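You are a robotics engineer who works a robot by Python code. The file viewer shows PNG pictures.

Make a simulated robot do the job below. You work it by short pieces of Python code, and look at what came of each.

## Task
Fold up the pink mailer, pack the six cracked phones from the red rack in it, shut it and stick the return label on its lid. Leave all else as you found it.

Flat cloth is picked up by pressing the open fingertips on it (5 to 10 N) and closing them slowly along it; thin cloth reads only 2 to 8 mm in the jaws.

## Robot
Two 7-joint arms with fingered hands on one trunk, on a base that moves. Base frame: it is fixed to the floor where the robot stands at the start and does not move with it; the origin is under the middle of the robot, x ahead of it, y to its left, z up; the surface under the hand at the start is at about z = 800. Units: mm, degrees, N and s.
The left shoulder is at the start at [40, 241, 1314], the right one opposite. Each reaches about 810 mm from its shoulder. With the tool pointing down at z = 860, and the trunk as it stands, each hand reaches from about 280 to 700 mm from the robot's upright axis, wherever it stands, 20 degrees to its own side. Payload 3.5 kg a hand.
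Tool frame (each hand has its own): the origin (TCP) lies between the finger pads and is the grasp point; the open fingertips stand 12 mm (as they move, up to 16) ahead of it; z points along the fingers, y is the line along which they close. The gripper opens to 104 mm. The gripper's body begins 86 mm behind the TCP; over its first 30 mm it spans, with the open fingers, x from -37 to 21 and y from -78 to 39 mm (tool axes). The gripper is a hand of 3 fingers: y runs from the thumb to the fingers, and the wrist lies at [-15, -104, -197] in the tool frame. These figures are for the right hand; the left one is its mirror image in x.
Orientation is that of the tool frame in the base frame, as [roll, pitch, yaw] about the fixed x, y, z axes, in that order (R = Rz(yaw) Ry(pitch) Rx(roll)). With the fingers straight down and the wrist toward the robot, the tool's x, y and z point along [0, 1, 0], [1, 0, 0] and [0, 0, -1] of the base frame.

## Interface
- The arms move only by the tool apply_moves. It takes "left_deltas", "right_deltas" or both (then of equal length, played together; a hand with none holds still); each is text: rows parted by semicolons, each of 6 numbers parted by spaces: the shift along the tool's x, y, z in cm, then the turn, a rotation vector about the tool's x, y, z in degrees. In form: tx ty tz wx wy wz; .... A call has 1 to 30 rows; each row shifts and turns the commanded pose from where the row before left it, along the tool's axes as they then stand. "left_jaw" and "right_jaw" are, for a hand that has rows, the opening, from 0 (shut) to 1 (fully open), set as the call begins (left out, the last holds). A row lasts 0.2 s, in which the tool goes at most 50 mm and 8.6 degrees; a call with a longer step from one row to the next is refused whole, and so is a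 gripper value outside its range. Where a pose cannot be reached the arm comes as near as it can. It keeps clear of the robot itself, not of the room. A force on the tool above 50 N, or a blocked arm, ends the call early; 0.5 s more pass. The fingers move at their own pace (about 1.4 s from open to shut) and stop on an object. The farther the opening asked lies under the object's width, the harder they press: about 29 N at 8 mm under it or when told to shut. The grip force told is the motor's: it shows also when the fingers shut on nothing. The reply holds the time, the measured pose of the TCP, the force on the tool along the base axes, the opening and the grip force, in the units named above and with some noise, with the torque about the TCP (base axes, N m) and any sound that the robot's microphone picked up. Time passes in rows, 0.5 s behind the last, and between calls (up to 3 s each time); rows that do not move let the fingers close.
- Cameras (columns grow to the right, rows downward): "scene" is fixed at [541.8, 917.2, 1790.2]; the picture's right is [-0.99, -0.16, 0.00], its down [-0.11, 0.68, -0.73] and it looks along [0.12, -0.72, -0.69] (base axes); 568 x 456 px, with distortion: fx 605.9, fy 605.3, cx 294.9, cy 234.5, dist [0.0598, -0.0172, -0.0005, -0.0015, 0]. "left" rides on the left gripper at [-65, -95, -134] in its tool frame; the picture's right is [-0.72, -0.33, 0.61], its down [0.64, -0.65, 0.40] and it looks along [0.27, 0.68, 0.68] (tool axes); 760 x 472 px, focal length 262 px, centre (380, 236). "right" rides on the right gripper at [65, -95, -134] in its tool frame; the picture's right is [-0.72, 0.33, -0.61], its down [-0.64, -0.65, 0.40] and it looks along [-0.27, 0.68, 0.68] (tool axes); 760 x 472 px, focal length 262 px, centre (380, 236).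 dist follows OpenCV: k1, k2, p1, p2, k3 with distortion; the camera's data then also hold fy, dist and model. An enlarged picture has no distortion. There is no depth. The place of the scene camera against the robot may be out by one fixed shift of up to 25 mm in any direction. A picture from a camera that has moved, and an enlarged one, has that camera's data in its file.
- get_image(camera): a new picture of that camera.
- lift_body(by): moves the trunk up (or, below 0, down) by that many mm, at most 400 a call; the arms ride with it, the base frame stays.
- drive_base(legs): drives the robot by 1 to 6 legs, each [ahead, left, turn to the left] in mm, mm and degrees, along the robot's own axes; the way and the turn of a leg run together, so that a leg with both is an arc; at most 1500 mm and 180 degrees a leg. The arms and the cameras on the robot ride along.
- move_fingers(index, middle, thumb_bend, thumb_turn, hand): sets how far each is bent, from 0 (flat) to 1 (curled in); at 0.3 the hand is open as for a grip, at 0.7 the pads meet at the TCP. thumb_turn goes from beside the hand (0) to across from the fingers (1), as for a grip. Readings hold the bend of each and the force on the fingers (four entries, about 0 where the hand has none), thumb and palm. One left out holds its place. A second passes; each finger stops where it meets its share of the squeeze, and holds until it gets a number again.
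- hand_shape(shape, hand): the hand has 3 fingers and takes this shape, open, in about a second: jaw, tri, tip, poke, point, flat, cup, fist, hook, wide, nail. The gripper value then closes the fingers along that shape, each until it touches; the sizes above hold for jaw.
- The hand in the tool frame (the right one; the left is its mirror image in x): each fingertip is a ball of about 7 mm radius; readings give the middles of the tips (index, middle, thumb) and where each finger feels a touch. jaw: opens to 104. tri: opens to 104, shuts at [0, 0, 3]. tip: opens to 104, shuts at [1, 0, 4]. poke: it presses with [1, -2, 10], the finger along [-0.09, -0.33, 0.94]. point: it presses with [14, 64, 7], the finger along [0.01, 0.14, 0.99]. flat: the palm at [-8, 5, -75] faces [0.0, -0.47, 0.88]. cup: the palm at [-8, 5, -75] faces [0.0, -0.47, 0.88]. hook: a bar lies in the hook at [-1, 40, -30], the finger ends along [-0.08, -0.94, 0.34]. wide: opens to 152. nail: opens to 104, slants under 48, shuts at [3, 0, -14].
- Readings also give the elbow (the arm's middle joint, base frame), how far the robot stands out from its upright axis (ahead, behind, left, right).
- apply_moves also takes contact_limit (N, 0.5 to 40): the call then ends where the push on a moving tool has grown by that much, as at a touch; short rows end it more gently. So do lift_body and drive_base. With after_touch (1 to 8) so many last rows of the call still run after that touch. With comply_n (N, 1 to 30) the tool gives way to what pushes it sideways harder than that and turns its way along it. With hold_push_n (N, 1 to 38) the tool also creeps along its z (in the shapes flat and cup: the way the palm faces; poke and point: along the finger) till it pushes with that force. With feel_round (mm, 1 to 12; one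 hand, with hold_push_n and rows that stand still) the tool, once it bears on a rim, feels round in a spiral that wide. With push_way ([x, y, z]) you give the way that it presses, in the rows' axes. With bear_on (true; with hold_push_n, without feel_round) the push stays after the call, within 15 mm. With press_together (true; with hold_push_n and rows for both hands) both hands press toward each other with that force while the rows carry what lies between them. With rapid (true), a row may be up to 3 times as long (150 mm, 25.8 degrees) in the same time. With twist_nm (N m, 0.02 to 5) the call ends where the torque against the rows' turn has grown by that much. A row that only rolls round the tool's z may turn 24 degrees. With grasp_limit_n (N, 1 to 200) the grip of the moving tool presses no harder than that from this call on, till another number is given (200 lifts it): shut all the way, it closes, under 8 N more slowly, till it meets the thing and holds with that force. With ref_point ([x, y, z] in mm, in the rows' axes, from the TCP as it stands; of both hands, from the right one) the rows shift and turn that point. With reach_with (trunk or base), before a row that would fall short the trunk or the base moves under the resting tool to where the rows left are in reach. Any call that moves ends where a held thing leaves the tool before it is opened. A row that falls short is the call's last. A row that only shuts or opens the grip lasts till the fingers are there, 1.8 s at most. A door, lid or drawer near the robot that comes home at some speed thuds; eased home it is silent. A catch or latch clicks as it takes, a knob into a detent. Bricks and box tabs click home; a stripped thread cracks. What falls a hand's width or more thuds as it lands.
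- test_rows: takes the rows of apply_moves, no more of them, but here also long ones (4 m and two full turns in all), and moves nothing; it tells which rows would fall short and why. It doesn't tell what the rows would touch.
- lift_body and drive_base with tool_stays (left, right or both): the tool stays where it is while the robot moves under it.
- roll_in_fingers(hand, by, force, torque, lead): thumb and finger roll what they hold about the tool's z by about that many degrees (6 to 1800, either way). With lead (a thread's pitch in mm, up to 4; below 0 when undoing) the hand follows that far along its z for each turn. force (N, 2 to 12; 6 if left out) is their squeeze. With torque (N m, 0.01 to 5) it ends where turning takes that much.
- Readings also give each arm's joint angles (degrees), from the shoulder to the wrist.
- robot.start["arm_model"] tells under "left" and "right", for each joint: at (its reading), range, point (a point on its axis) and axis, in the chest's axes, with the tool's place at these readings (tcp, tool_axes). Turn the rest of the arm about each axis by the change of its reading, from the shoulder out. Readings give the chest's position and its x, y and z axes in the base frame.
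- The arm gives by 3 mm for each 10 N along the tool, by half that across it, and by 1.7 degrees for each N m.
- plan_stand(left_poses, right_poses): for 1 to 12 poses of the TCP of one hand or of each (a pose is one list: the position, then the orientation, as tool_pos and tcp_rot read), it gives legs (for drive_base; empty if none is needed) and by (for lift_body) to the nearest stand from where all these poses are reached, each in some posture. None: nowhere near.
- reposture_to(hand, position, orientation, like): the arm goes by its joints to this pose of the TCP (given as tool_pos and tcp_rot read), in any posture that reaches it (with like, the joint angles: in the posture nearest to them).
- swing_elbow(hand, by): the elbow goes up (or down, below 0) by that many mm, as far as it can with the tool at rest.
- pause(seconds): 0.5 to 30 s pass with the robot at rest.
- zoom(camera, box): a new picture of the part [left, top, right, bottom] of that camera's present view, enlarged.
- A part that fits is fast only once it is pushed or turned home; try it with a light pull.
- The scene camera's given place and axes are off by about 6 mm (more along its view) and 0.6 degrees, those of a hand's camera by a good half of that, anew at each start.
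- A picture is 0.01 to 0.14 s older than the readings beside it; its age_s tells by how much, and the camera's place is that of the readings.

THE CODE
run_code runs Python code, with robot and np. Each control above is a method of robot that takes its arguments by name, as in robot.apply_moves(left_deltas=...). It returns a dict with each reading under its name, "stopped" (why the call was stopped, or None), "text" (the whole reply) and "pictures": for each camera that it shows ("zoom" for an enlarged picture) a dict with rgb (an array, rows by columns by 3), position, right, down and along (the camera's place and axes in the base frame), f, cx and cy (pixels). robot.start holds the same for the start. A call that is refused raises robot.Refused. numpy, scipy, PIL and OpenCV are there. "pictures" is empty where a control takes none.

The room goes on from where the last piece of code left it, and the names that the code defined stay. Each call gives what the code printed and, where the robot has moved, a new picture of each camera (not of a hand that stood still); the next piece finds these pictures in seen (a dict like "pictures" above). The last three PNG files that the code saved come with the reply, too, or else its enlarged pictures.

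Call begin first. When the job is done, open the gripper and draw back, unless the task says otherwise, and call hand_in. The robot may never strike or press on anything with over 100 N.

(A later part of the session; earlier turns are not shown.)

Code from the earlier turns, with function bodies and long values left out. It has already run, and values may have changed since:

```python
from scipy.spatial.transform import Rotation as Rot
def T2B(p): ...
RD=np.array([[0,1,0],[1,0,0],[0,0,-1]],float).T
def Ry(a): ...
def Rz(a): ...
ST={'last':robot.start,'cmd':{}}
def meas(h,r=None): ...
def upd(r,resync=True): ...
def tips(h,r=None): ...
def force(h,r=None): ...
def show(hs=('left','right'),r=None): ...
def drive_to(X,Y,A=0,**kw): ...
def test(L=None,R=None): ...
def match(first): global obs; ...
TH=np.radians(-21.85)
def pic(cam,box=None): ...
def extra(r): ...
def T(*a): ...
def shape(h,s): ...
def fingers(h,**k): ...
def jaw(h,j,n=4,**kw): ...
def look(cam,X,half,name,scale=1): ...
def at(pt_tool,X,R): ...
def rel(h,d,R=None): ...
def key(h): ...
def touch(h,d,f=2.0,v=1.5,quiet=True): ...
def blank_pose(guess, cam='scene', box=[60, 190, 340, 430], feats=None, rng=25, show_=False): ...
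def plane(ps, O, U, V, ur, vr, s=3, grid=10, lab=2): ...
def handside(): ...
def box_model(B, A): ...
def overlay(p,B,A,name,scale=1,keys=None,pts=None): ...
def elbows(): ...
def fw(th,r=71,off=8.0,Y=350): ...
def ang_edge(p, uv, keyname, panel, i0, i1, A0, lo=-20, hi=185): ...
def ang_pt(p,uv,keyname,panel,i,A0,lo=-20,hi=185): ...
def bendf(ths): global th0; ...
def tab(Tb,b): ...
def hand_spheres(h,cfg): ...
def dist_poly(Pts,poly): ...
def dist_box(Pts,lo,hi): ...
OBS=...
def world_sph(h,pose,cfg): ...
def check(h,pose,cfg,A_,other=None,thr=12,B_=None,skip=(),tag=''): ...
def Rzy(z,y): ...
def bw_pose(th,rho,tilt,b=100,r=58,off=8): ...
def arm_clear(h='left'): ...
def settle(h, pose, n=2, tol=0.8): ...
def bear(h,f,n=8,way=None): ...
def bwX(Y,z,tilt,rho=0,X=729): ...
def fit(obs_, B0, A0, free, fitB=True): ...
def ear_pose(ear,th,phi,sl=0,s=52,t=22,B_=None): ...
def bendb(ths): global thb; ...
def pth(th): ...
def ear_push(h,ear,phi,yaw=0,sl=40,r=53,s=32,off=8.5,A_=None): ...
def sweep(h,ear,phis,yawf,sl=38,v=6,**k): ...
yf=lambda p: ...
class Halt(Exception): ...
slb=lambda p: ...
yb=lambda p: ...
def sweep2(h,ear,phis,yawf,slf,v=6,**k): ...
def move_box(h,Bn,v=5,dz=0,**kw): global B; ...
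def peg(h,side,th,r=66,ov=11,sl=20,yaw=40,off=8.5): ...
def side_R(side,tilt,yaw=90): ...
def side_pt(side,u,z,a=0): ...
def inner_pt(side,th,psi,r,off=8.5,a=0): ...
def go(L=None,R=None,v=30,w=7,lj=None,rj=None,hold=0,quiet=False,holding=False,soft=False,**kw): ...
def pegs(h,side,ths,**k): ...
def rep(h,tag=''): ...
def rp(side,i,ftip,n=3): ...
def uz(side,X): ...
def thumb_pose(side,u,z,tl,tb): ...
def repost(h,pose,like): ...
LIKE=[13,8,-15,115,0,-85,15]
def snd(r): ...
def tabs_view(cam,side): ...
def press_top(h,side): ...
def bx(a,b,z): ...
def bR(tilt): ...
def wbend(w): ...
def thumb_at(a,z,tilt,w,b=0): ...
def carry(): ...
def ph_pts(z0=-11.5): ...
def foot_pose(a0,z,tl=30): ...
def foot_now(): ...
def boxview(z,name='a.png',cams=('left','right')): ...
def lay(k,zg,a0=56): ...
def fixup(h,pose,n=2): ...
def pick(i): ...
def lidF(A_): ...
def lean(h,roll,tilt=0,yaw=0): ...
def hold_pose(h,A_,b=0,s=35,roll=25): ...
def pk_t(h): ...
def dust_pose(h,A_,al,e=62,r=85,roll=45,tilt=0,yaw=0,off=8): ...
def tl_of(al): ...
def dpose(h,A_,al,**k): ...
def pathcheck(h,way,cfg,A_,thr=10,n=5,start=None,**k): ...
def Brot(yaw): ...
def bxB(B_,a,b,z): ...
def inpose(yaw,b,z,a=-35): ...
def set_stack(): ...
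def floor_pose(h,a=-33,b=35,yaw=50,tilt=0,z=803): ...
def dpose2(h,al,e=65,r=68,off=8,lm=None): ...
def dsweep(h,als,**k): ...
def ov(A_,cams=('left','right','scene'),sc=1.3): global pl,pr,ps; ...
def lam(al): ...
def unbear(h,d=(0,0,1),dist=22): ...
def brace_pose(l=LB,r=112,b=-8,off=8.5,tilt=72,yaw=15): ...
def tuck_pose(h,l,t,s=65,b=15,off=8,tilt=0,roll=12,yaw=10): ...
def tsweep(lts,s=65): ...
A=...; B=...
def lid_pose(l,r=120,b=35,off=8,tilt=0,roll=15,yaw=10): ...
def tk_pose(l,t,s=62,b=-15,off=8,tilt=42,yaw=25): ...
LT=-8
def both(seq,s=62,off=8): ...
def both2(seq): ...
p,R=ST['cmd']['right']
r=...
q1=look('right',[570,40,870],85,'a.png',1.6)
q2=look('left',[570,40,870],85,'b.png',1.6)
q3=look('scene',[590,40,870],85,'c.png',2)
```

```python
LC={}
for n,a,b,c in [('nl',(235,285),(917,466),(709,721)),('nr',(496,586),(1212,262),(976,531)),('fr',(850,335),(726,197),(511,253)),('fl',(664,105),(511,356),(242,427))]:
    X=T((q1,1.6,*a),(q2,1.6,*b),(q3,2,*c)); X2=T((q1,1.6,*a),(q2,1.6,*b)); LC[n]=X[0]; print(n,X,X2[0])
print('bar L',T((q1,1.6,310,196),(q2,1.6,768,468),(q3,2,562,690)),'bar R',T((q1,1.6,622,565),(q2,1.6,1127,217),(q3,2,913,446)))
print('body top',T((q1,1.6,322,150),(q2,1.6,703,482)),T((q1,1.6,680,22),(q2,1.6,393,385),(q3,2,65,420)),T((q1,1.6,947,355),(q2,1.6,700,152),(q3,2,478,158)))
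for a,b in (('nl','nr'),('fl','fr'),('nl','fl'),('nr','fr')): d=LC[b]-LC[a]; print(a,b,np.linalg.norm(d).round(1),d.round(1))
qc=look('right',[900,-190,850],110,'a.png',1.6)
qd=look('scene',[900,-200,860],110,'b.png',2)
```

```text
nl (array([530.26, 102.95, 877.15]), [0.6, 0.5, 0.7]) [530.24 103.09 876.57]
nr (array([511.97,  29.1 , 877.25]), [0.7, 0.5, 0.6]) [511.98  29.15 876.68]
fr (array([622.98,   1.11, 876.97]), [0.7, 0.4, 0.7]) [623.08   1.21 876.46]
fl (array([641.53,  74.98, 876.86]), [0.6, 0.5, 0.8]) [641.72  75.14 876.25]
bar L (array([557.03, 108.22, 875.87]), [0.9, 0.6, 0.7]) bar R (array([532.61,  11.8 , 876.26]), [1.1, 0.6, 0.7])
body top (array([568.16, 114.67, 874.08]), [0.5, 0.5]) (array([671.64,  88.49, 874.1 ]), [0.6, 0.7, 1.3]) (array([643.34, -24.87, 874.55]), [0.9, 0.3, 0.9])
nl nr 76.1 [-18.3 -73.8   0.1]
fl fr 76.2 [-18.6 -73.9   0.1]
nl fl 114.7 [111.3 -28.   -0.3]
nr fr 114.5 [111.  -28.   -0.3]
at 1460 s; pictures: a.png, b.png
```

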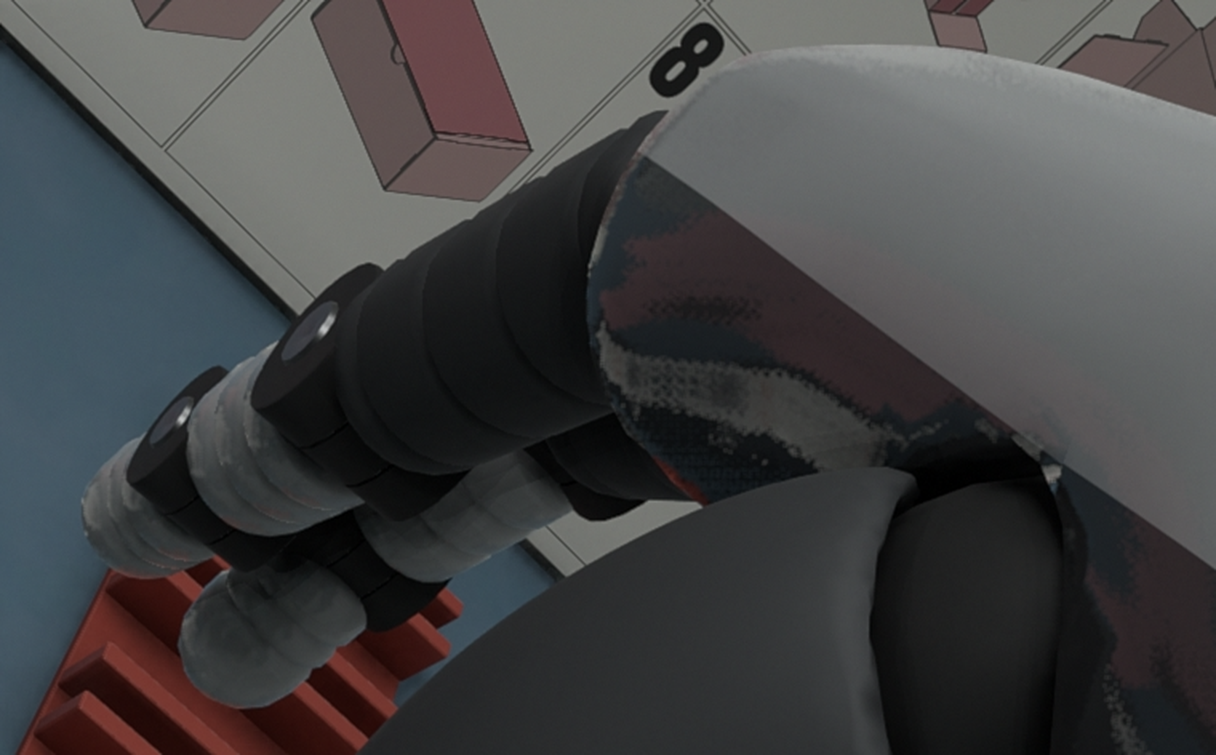

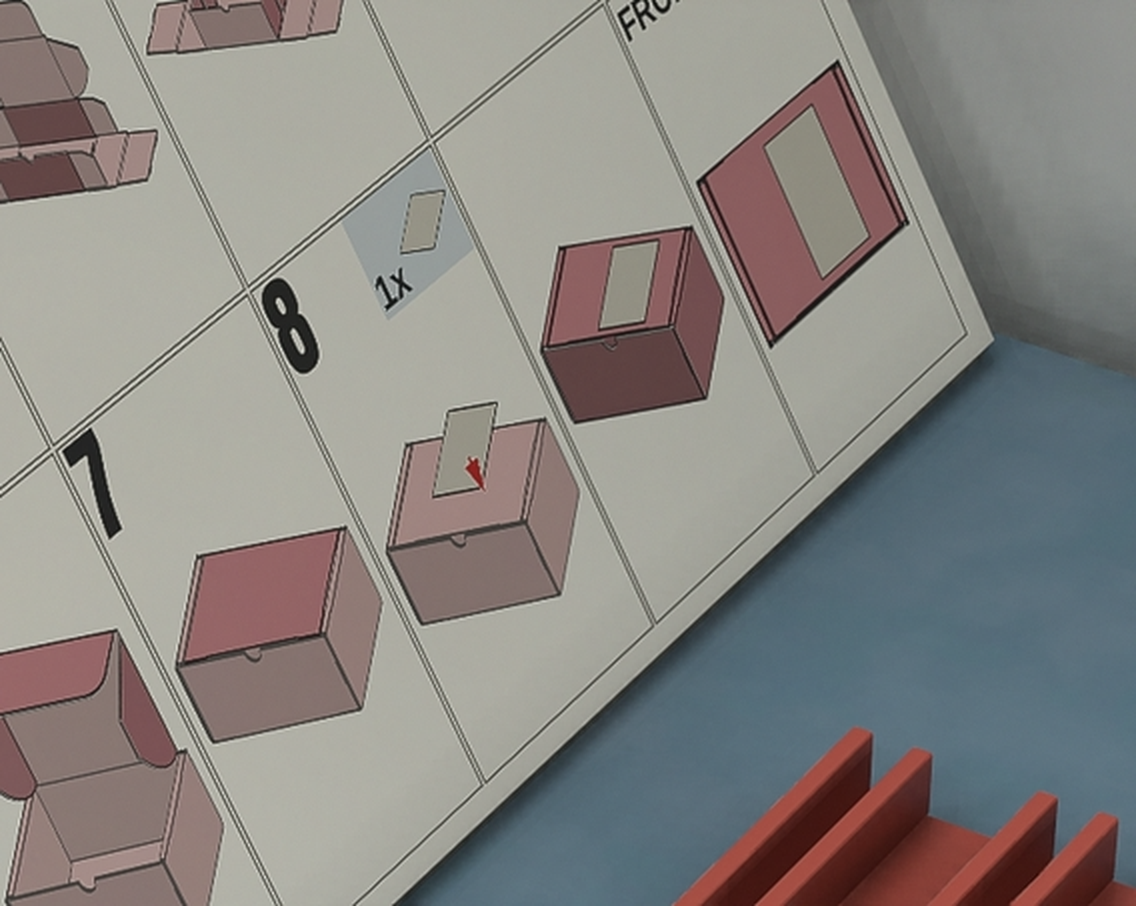

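```python
LYAW=-14.1; LN=(LC['nl']+LC['nr'])/2; LN[2]=876.7; lu=Rz(LYAW)[:,0]; lv=Rz(LYAW)[:,1]
RL=Rz(LYAW)@Ry(-90)@RD; print(RL.round(2))
gp=(LN+lu*8.5+lv*1.0,RL); gpre=(gp[0]-lu*40,RL)
OBS['disp']=((548,-25,800),(672,115,875)); OBS.pop('stack',None)
check('right',gp,(0.6,0.6,0.6),A,thr=30)
Rb=Rz(B[2])@Ry(-76)@RD
lpz=(bx(-47,-21,906),Rb)
check('right',lpz,(0.7,0.7,0.7),A,thr=15)
print(LIKE)
def tobase(pose):
    Rm=Rz(TH)@pose[1]; return list(map(float,T2B(pose[0])))+list(map(float,Rot.from_matrix(Rm).as_euler('xyz',degrees=True)))
r=robot.plan_stand(right_poses=[tobase(gpre),tobase(gp),tobase(lpz)]); print(r if r is None else r['text'][:400])
test(R=[(np.array([490,60,1000.]),Rz(LYAW)@Ry(-45)@RD),(gpre[0]+[0,0,70],RL),gpre,gp]);
```

```text
[[ 0.24  0.    0.97]
 [ 0.97 -0.   -0.24]
 [ 0.    1.   -0.  ]]
 ind/disp 18; mid/disp 21; thu/disp 9
 thu/f 0; thu/lid 3; thu/t 3
[13, 8, -15, 115, 0, -85, 15]
legs: []
by: -200.0
every row is in reach
right fingertips at the last pose, as now bent (base frame): [[522.0, -135.0, 934.0], [512.0, -150.0, 933.0], [518.0, -139.0, 820.0]]
at 1460 s; pictures: scene
```

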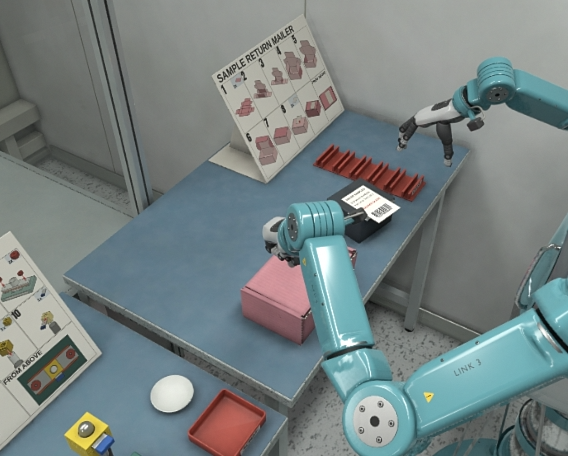

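```python
r=upd(robot.lift_body(by=-130,tool_stays='both')); print(r['stopped'],r['chest position']); show(); elbows()
test(R=[(np.array([485,40,1000.]),Rz(LYAW)@Ry(-45)@RD),(gpre[0]+[0,0,70],RL),gpre,gp,(gp[0]+[-15,0,60],RL),(lpz[0]+[0,0,35],Rb),lpz]);
go(R=[(np.array([485,40,1000.]),Rz(LYAW)@Ry(-45)@RD),(gpre[0]+[0,0,70],RL)],v=20,w=5,rj=0.25,grasp_limit_n=14); print(ST['last']['right_joint angles']); arm_clear('right'); arm_clear('left')
```

```text
None [199.8, 216.7, 1172.8]
L p [ 560.4  428.1 1013.2] z [-0.05 -0.17 -0.99] y [ 0.96 -0.28  0.  ] F [-0.2  0.7  0.6] w 0.0 gf 0.1 ff [0.0, 0.0, 0.0, 0.0, 0.0, 0.0]
R p [ 491.7  -22.6 1000.7] z [-0.    0.01 -1.  ] y [ 1.  0. -0.] F [-1.1  1.1  0. ] w 104.0 gf 0.1 ff [0.1, 0.1, 0.0, 0.0, 0.1, 0.0]
  stop: None ['stops so far: 1']
elbows [ 341.  670. 1024.] [ 247. -191. 1012.]
right hand would fall short: row 1, 2, 3, 4, 5, 6, 7 (row 1: joint 4 at its end (1 is at the shoulder); short by 50.0 mm and 38.0 degrees; another posture of the arm reaches the last pose; with reach_with the robot looks for a place from which the rows are in reach)
right fingertips at the last pose, as now bent (base frame): [[644.0, 76.0, 960.0], [638.0, 60.0, 960.0], [614.0, 81.0, 845.0]]
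R p [ 490.7   -9.5 1000.4] z [ 0.15 -0.02 -0.99] y [ 0.99 -0.05  0.15] F [-0.4  0.2 -0.4] w 42.6 gf 0.1 ff [0.0, 0.0, 0.0, 0.1, 0.1, 0.1]
  stop: None ['right hand out of reach, approached as far as the arm can: row 3 (row 3: joint 4 at its end (1 is at the shoulder); short by 6.0 mm and 5.0 degrees)', 'stops so far: 1']
Traceback (most recent call last):
  File "code153", line 3, in <module>
    go(R=[(np.array([485,40,1000.]),Rz(LYAW)@Ry(-45)@RD),(gpre[0]+[0,0,70],RL)],v=20,w=5,rj=0.25,grasp_limit_n=14); print(ST['last']['right_joint angles']); arm_clear('right'); arm_clear('left')
    ~~^^^^^^^^^^^^^^^^^^^^^^^^^^^^^^^^^^^^^^^^^^^^^^^^^^^^^^^^^^^^^^^^^^^^^^^^^^^^^^^^^^^^^^^^^^^^^^^^^^^^^^^^^^^^
  File "code67", line 28, in go
    if not soft: raise Halt(bad)
                 ^^^^^^^^^^^^^^^
Halt: off right 99.8 mm 81.6 deg
at 1464 s; pictures: scene, right
```

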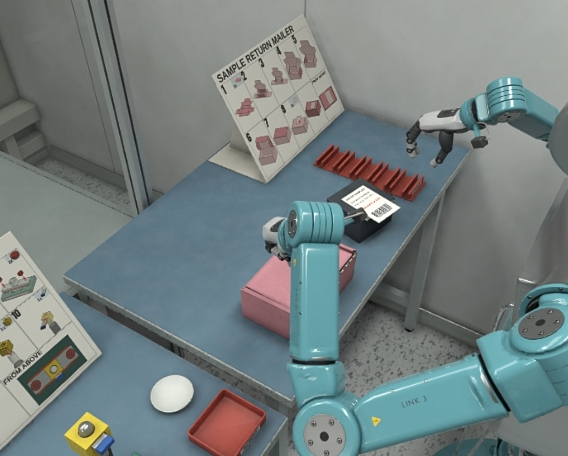

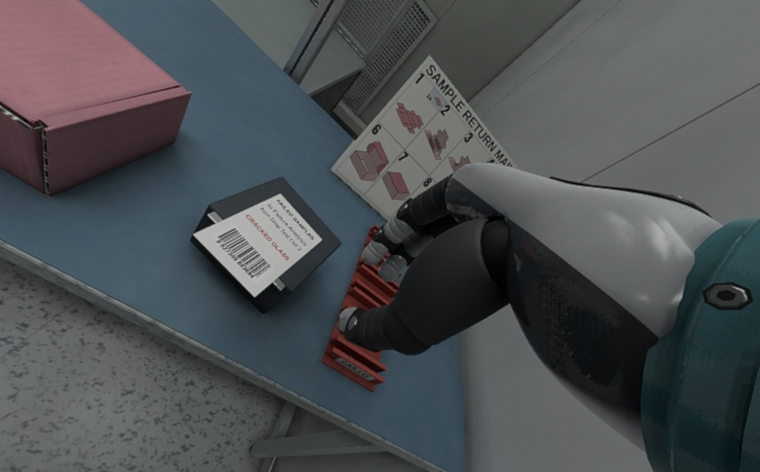

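```python
drive_to(-35,290,tool_stays='both'); show(); elbows(); print(ST['last']['chest position'])
Rway=[(np.array([500,40,965.]),Rz(LYAW)@Ry(-45)@RD),(gpre[0]+[0,0,60],RL)]
test(R=Rway+[gpre,gp,(gp[0]+[-15,0,60],RL),(lpz[0]+[0,0,35],Rb),lpz]);
```

```text
base [-33.   289.19   0.15] None ['stops so far: 1']
L p [ 560.6  428.8 1011.6] z [-0.05 -0.16 -0.99] y [ 0.96 -0.28 -0.  ] F [ 0.   0.2 -0.4] w 0.0 gf 0.1 ff [0.0, 0.1, 0.1, 0.0, 0.1, 0.1]
R p [ 491.4   -9.3 1000.1] z [ 0.15 -0.02 -0.99] y [ 0.99 -0.05  0.15] F [-0.1 -0.7  0.1] w 26.4 gf 0.1 ff [0.0, 0.1, 0.1, 0.1, 0.0, 0.0]
  stop: None ['stops so far: 1']
elbows [ 295.  648. 1044.] [ 192. -175. 1023.]
[131.2, 259.4, 1171.7]
every row is in reach
right fingertips at the last pose, as now bent (base frame): [[635.0, 80.0, 924.0], [629.0, 64.0, 924.0], [623.0, 79.0, 885.0]]
at 1466 s; pictures: scene, right
```

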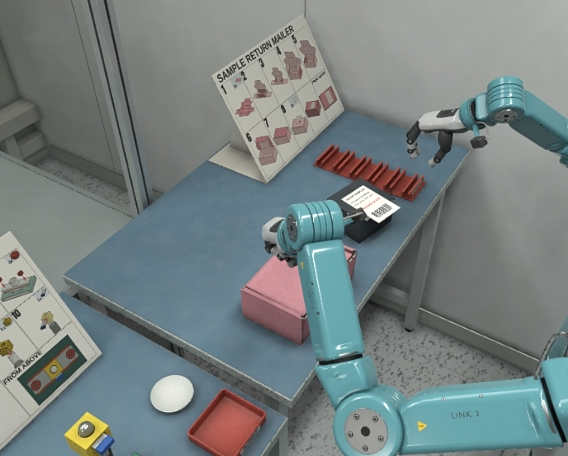

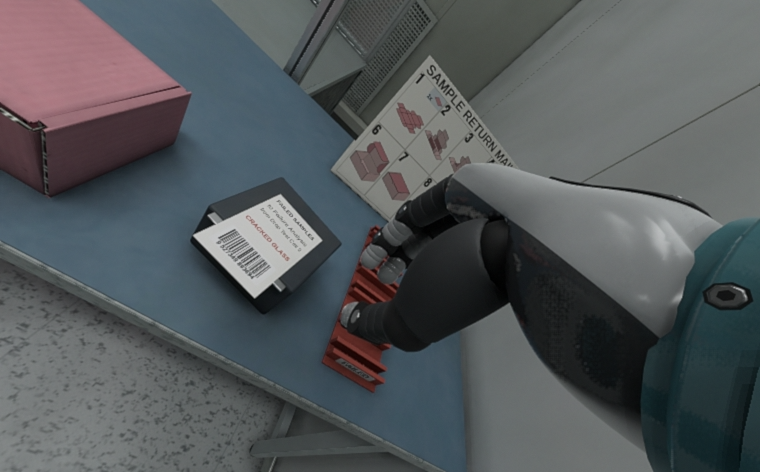

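```python
go(R=Rway,v=20,w=5,quiet=True); print(ST['last']['right_joint angles'])
go(R=gpre,v=10,quiet=True); fixup('right',gpre); show(['right']); print(ST['last']['right_joint angles']); arm_clear('right'); print(tips('right'))
qr=look('right',LN,70,None); ql=look('left',LN,90,None)
pts=[LC[k]*[1,1,0]+[0,0,876.7] for k in LC]
overlay(qr,B,A,'a.png',1.4,keys=['base'],pts=pts); overlay(ql,B,A,'b.png',1.4,keys=['base'],pts=pts+list(tips('right')));
```

```text
[17.3, 30.3, -49.9, 98.4, -107.2, -74.0, 115.1]
R p [491.1  75.3 876. ] z [ 0.97 -0.24 -0.01] y [ 0. -0.  1.] F [-0.1 -0.2 -0.6] w 26.4 gf 0.0 ff [0.1, 0.0, 0.0, 0.0, 0.0, 0.0]
  stop: None ['stops so far: 1']
[18.1, 25.8, -52.4, 83.7, -111.0, -79.5, 124.9]
right elbow [108. -62. 892.] wrist [296. 109. 773.] {}
[[496.53  80.15 896.39]
 [492.71  62.96 896.56]
 [494.62  73.89 854.88]]
at 1473 s; pictures: scene, right, a.png, b.png
```

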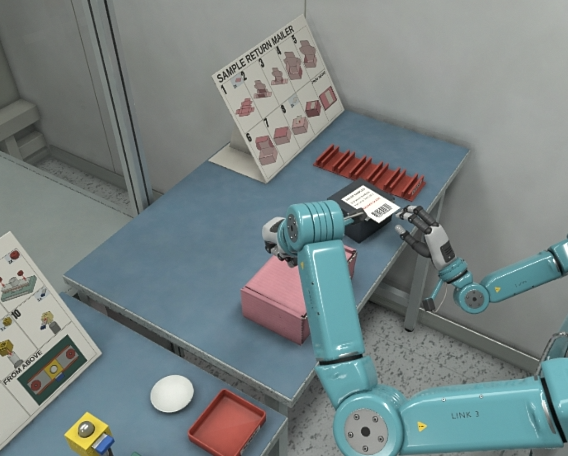

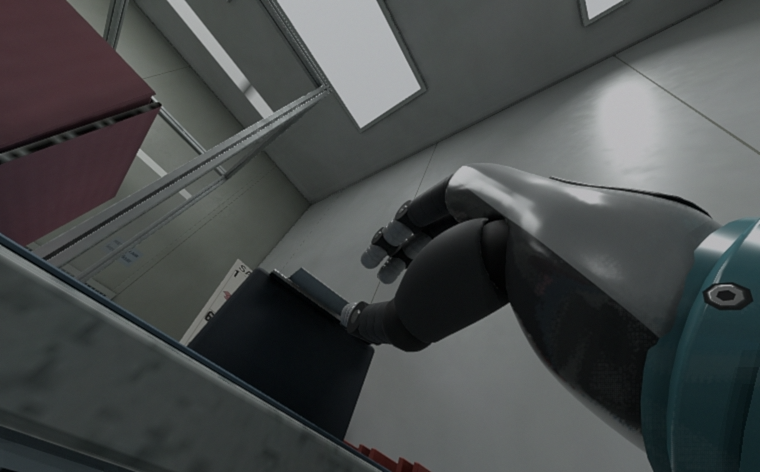

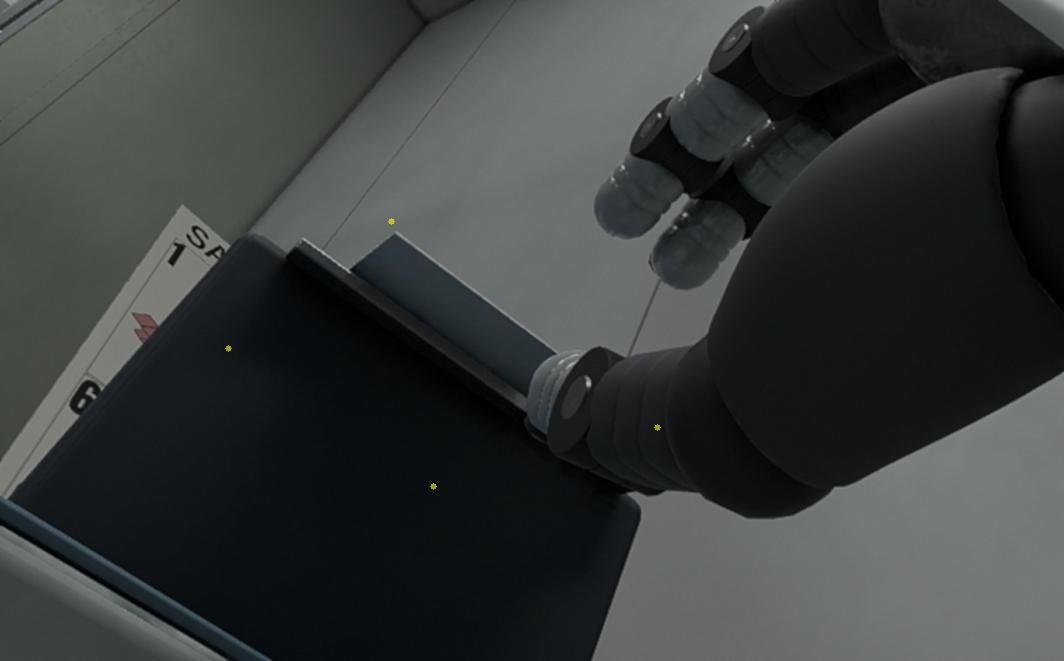

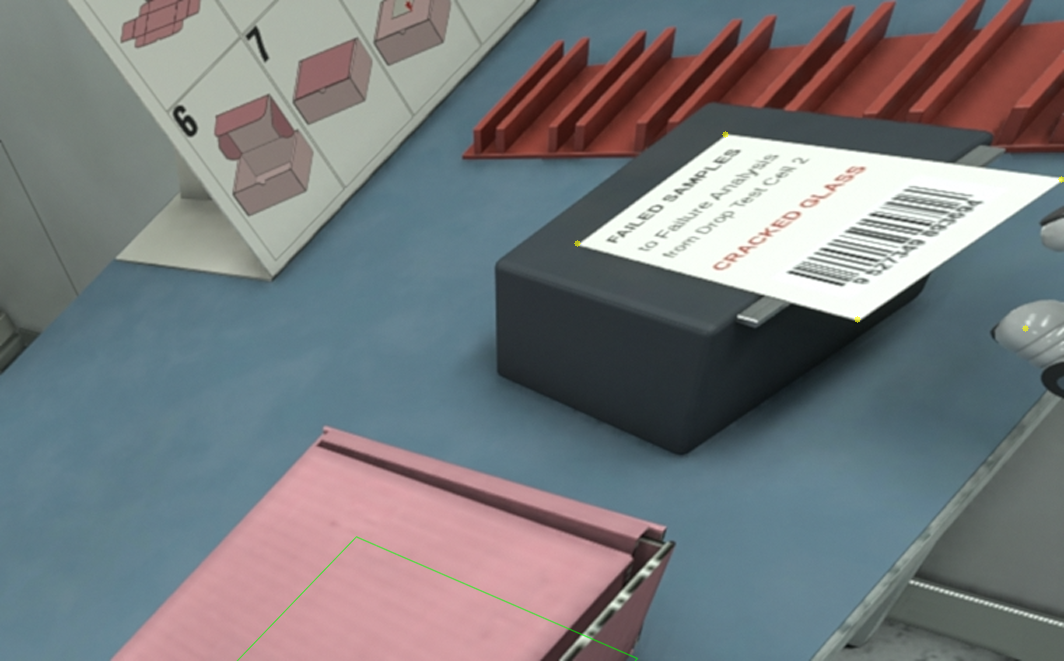

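```python
gp=(LN+lu*7.5+lv*1.0,RL)
r=go(R=gp,v=3,contact_limit=2); fixup('right',gp,1)
r=jaw('right',0.0,8,grasp_limit_n=12); show(['right']); print(snd(r),tips('right'))
look('right',LN,60,'a.png',1.3); look('left',LN+lu*30,90,'b.png',1.4);
```

```text
R p [529.   63.7 877.5] z [ 0.97 -0.24 -0.01] y [ 0.01 -0.    1.  ] F [-0.7 -0.5 -0.3] w 26.4 gf 0.1 ff [0.0, 0.0, 0.0, 0.0, 0.0, 0.1]
  stop: None ['stops so far: 1']
R p [528.9  65.1 875.1] z [ 0.97 -0.24  0.  ] y [0.   0.01 1.  ] F [1.5 0.2 0.2] w 0.1 gf 11.9 ff [5.2, 5.2, 0.1, 0.1, 9.9, 0.0]
  stop: None ['right_touch: [[5.7, 0.6, 3.0], [-11.0, -0.2, 4.3], [-0.1, 0.7, 3.5]]', 'stops so far: 1']
None [[532.95  70.29 879.77]
 [529.38  52.84 880.26]
 [531.69  64.05 869.3 ]]
at 1480 s; pictures: scene, right, a.png, b.png
```

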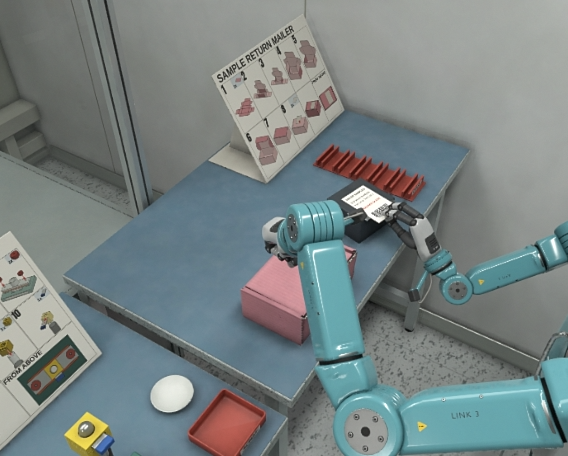

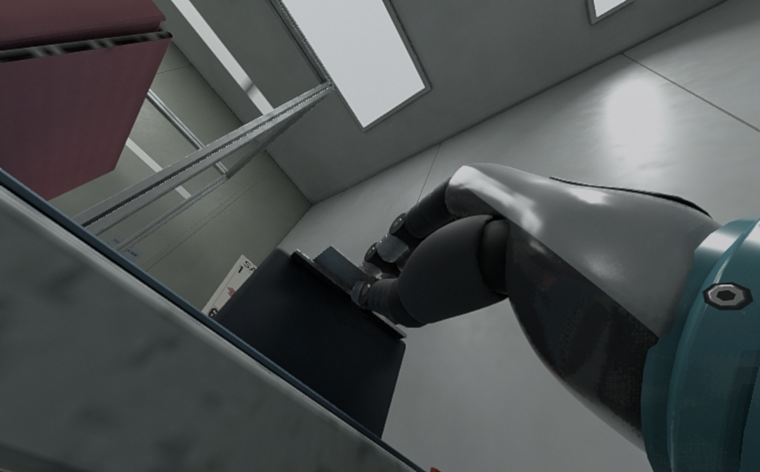

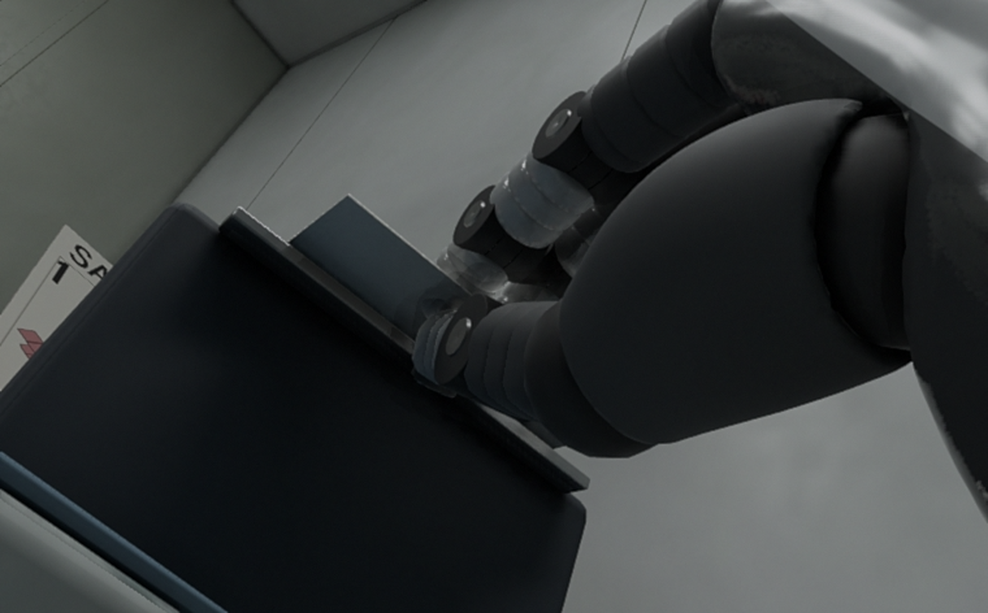

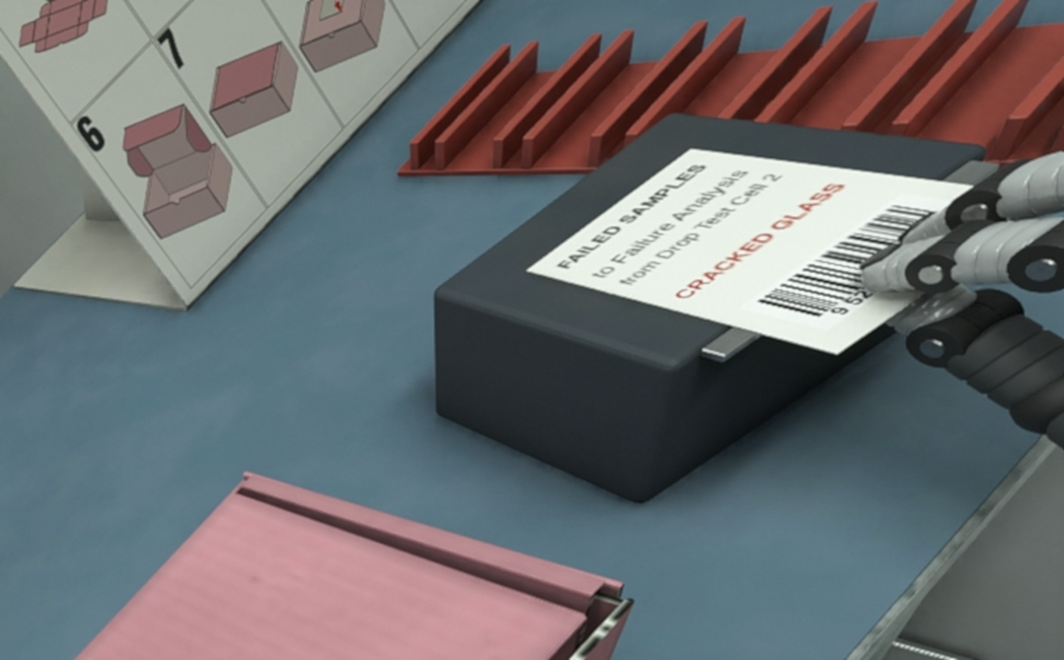

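```python
for i in range(4):
    r=go(R=rel('right',(0,0,2.5)),v=1,hold=2,holding=True,quiet=True); print(meas('right')[0].round(1),force('right').round(1),r['right_finger forces'],snd(r))
    if np.linalg.norm(force('right'))>4: break
look('right',LN,60,'a.png',1.3); look('left',LN+lu*30,90,'b.png',1.4);
```

```text
[528.4  66.6 877.4] [ 1.1  1.  -0.3] [6.0, 4.7, 0.0, 0.1, 10.6, 0.0] None
[528.7  67.2 879.9] [0.2 0.1 0.1] [6.0, 4.7, 0.0, 0.0, 10.6, 0.0] None
[529.7  65.7 882.1] [ 0.1 -0.1  0.5] [6.1, 4.4, 0.0, 0.0, 10.4, 0.0] None
[529.1  66.4 884.5] [-0.6 -0.3  0.4] [6.0, 4.8, 0.0, 0.0, 10.6, 0.0] None
at 1485 s; pictures: scene, right, a.png, b.png
```

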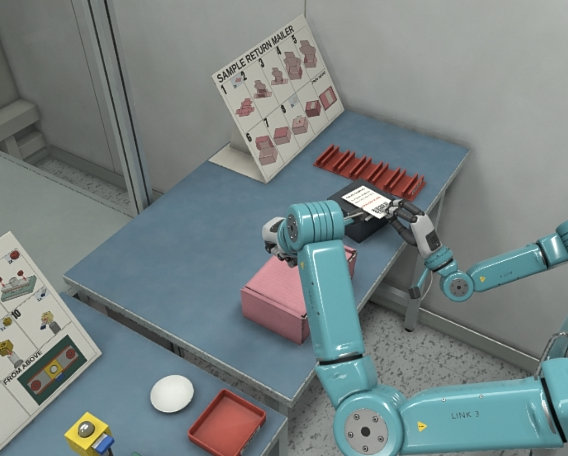

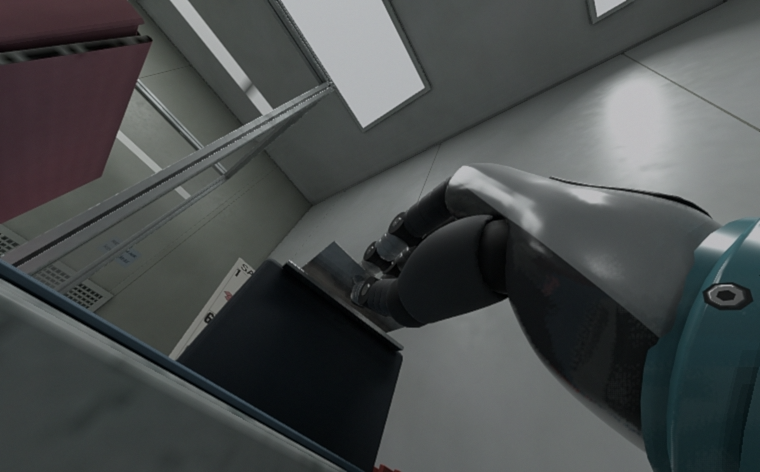

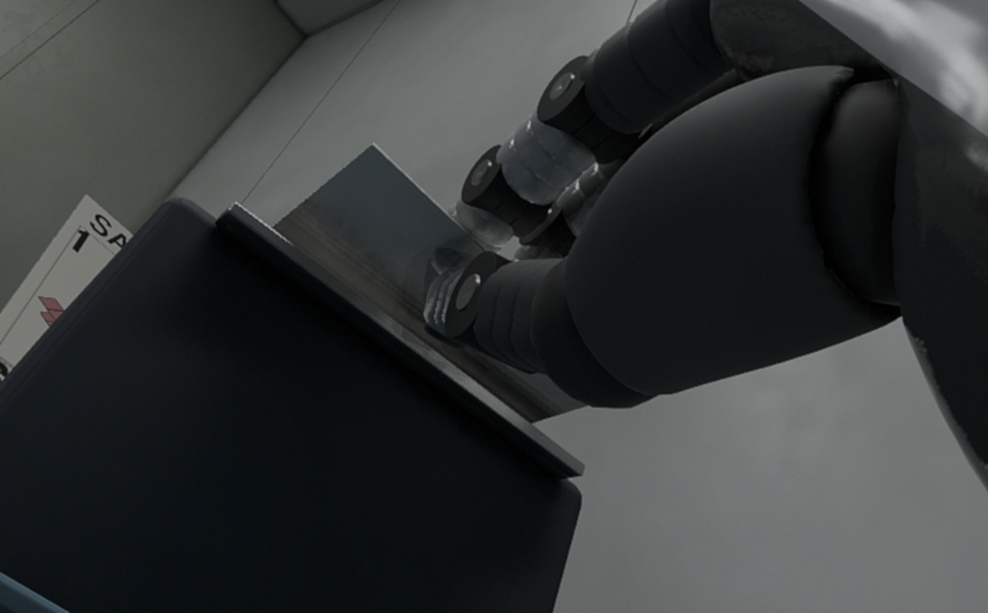

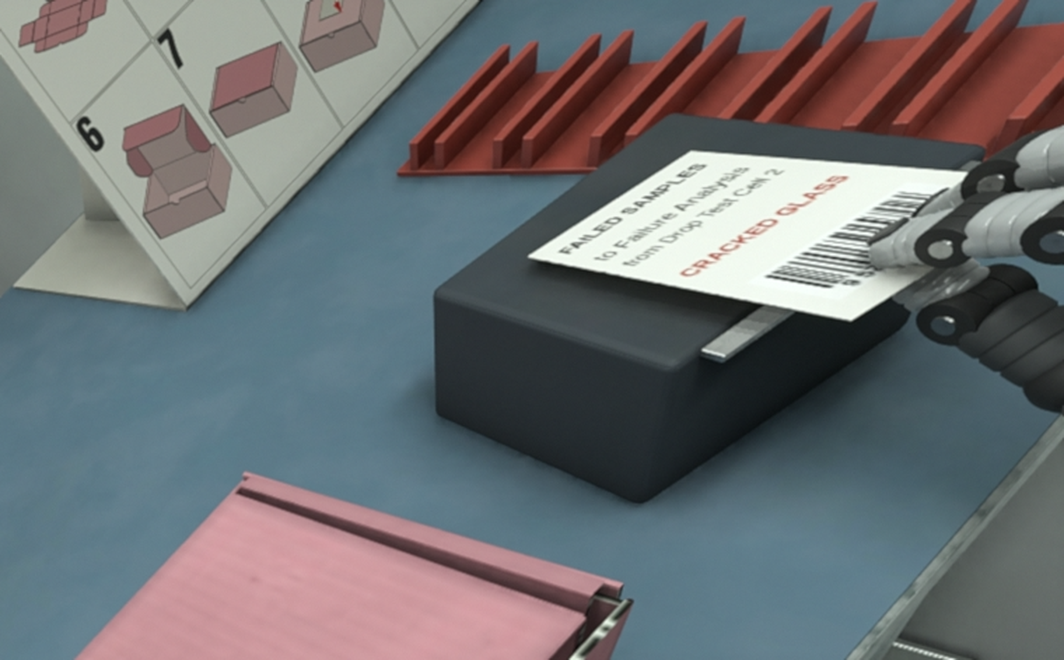

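```python
for i in range(3):
    r=go(R=rel('right',(0,0,6)),v=1.5,hold=2,holding=True,quiet=True); print(meas('right')[0].round(1),force('right').round(1),r['right_finger forces'],snd(r))
    if np.linalg.norm(force('right'))>4: break
qa=look('right',LN+[0,0,20],75,'a.png',1.3); qb=look('left',LN+lu*40+[0,0,15],90,'b.png',1.4); qc=look('scene',LN+lu*40+[0,0,15],80,'c.png',1.6)
```

```text
[527.4  65.7 890.9] [-0.9  0.4  0.1] [6.0, 4.9, 0.0, 0.0, 10.8, 0.0] None
[528.   66.  897.8] [ 0.1 -0.6 -0.1] [6.0, 4.7, 0.1, 0.0, 10.7, 0.1] None
[528.9  65.8 902.5] [ 0.2 -0.9  0.2] [6.1, 5.1, 0.0, 0.0, 11.2, 0.0] None
at 1489 s; pictures: scene, right, a.png, b.png, c.png
```

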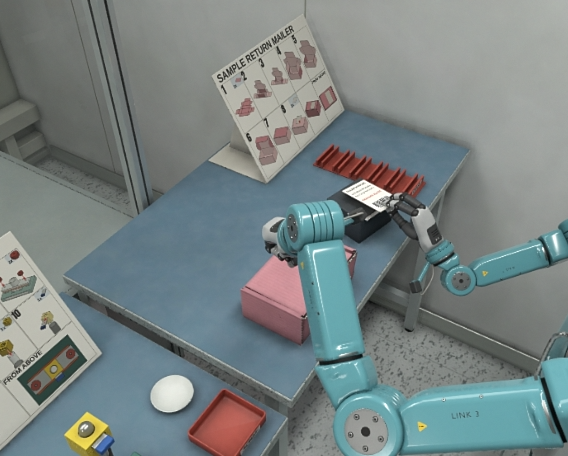

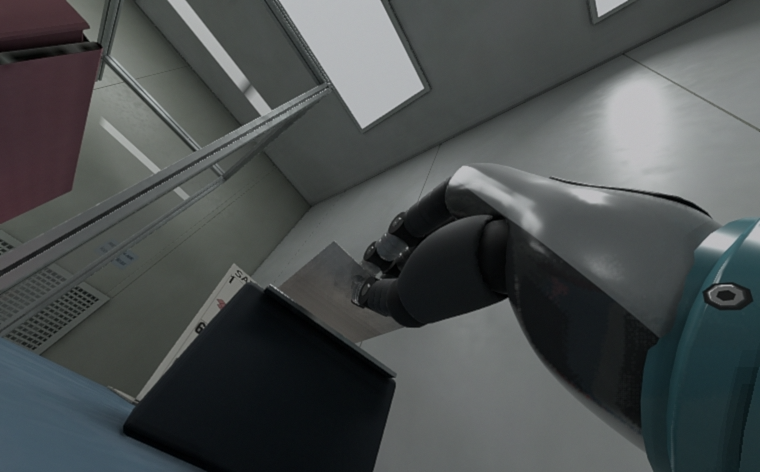

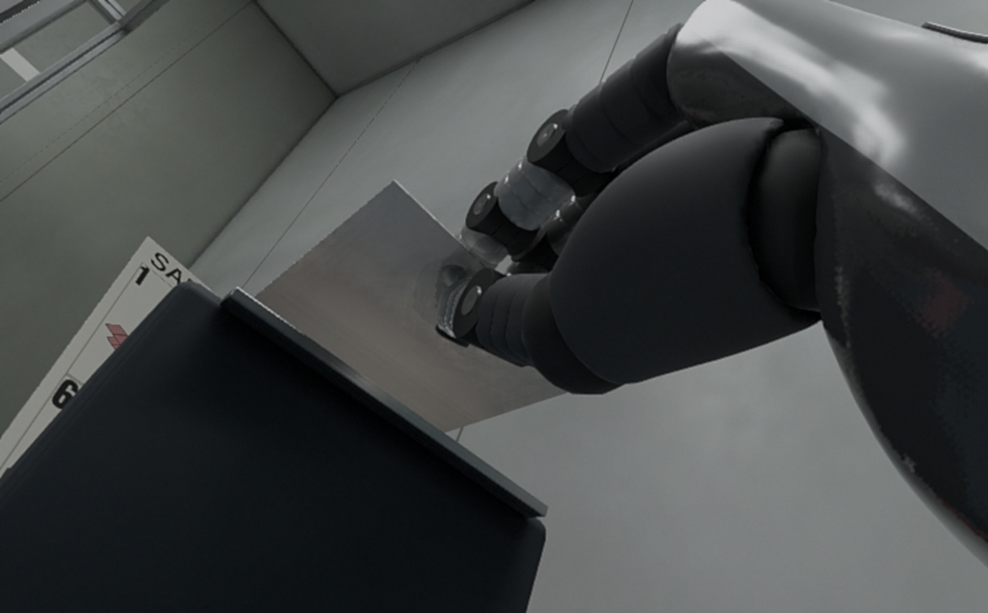

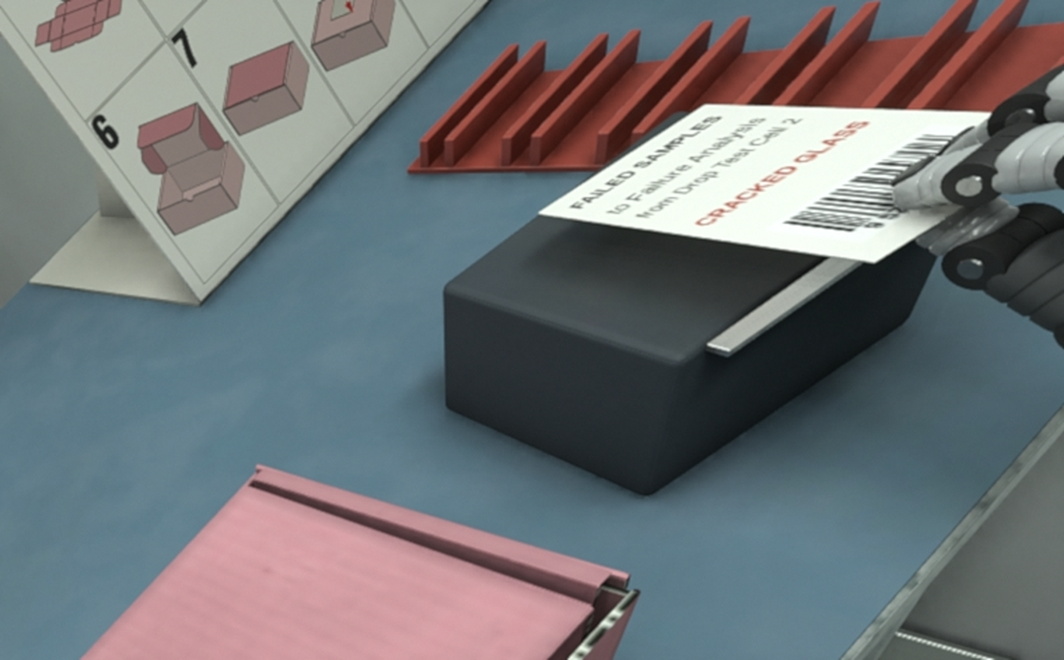

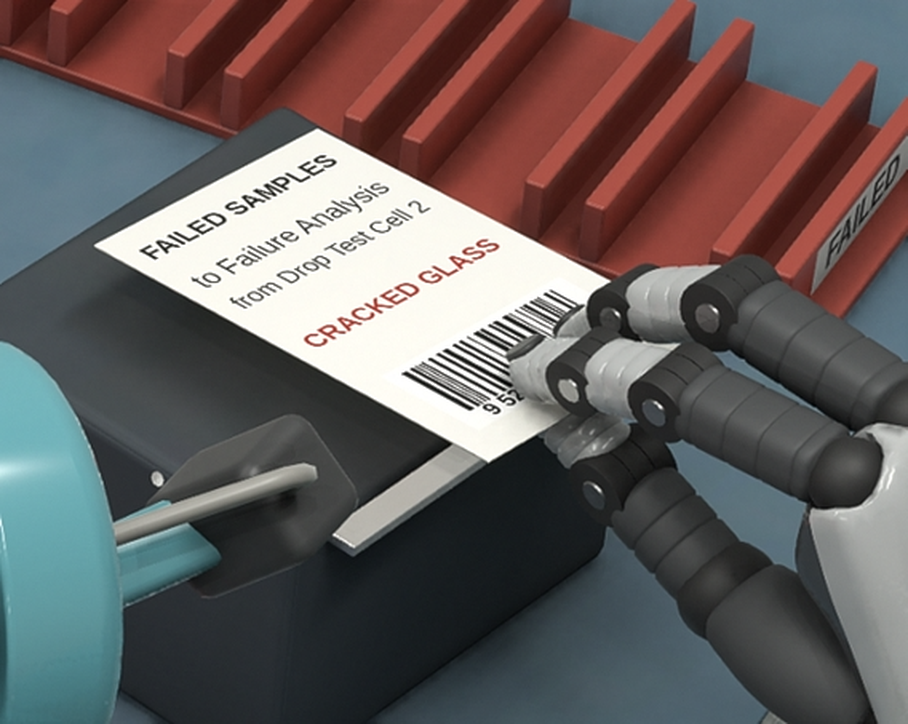

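```python
Xs={'fl':T((qb,1.4,539,214),(qc,1.6,94,246)),'fr':T((qb,1.4,706,104),(qc,1.6,317,128)),'nl':T((qb,1.4,876,263),(qc,1.6,488,462),(qa,1.3,393,181))}
p,R=meas('right')
for k,v in Xs.items(): print(k,v,(R.T@(v[0]-p)).round(1))
go(R=[(p+[-5,0,45],RL),(bx(-50,-80,952),Rz(-5)@Ry(-88)@RD),(bx(-47,-21,945),Rz(B[2])@Ry(-86)@RD)],v=12,w=3,holding=True); print(ST['last']['right_joint angles']); arm_clear('right')
ql=look('left',bx(0,-20,900),125,'a.png',1.6); qs=look('scene',bx(0,0,890),130,'b.png',2); qr=look('right',bx(-20,-20,930),90,'c.png',1.3)
```

```text
fl (array([648.3 ,  61.69, 890.39]), [0.1, 0.1]) [ 25.7 -12.1 116.7]
fr (array([625.48,  -5.2 , 889.73]), [0.4, 0.4]) [-44.8 -12.9 111.1]
nl (array([531.19, 102.2 , 907.94]), [0.9, 0.9, 0.9]) [35.8  5.5 -6.8]
R p [551.2 308.6 944. ] z [ 1.   -0.02 -0.07] y [0.07 0.   1.  ] F [-0.8 -0.1  1.3] w 0.1 gf 11.8 ff [6.0, 5.0, 0.0, 0.0, 11.0, 0.0]
  stop: None ['right_touch: [[7.6, 0.3, 3.6], [-10.3, -1.1, 4.2], [-0.5, 0.1, 3.4]]', 'stops so far: 1']
[33.3, 0.3, -59.4, 73.4, -108.0, -65.0, 112.5]
right elbow [182.  74. 900.] wrist [347. 297. 855.] {}
at 1494 s; pictures: scene, right, a.png, b.png, c.png
```

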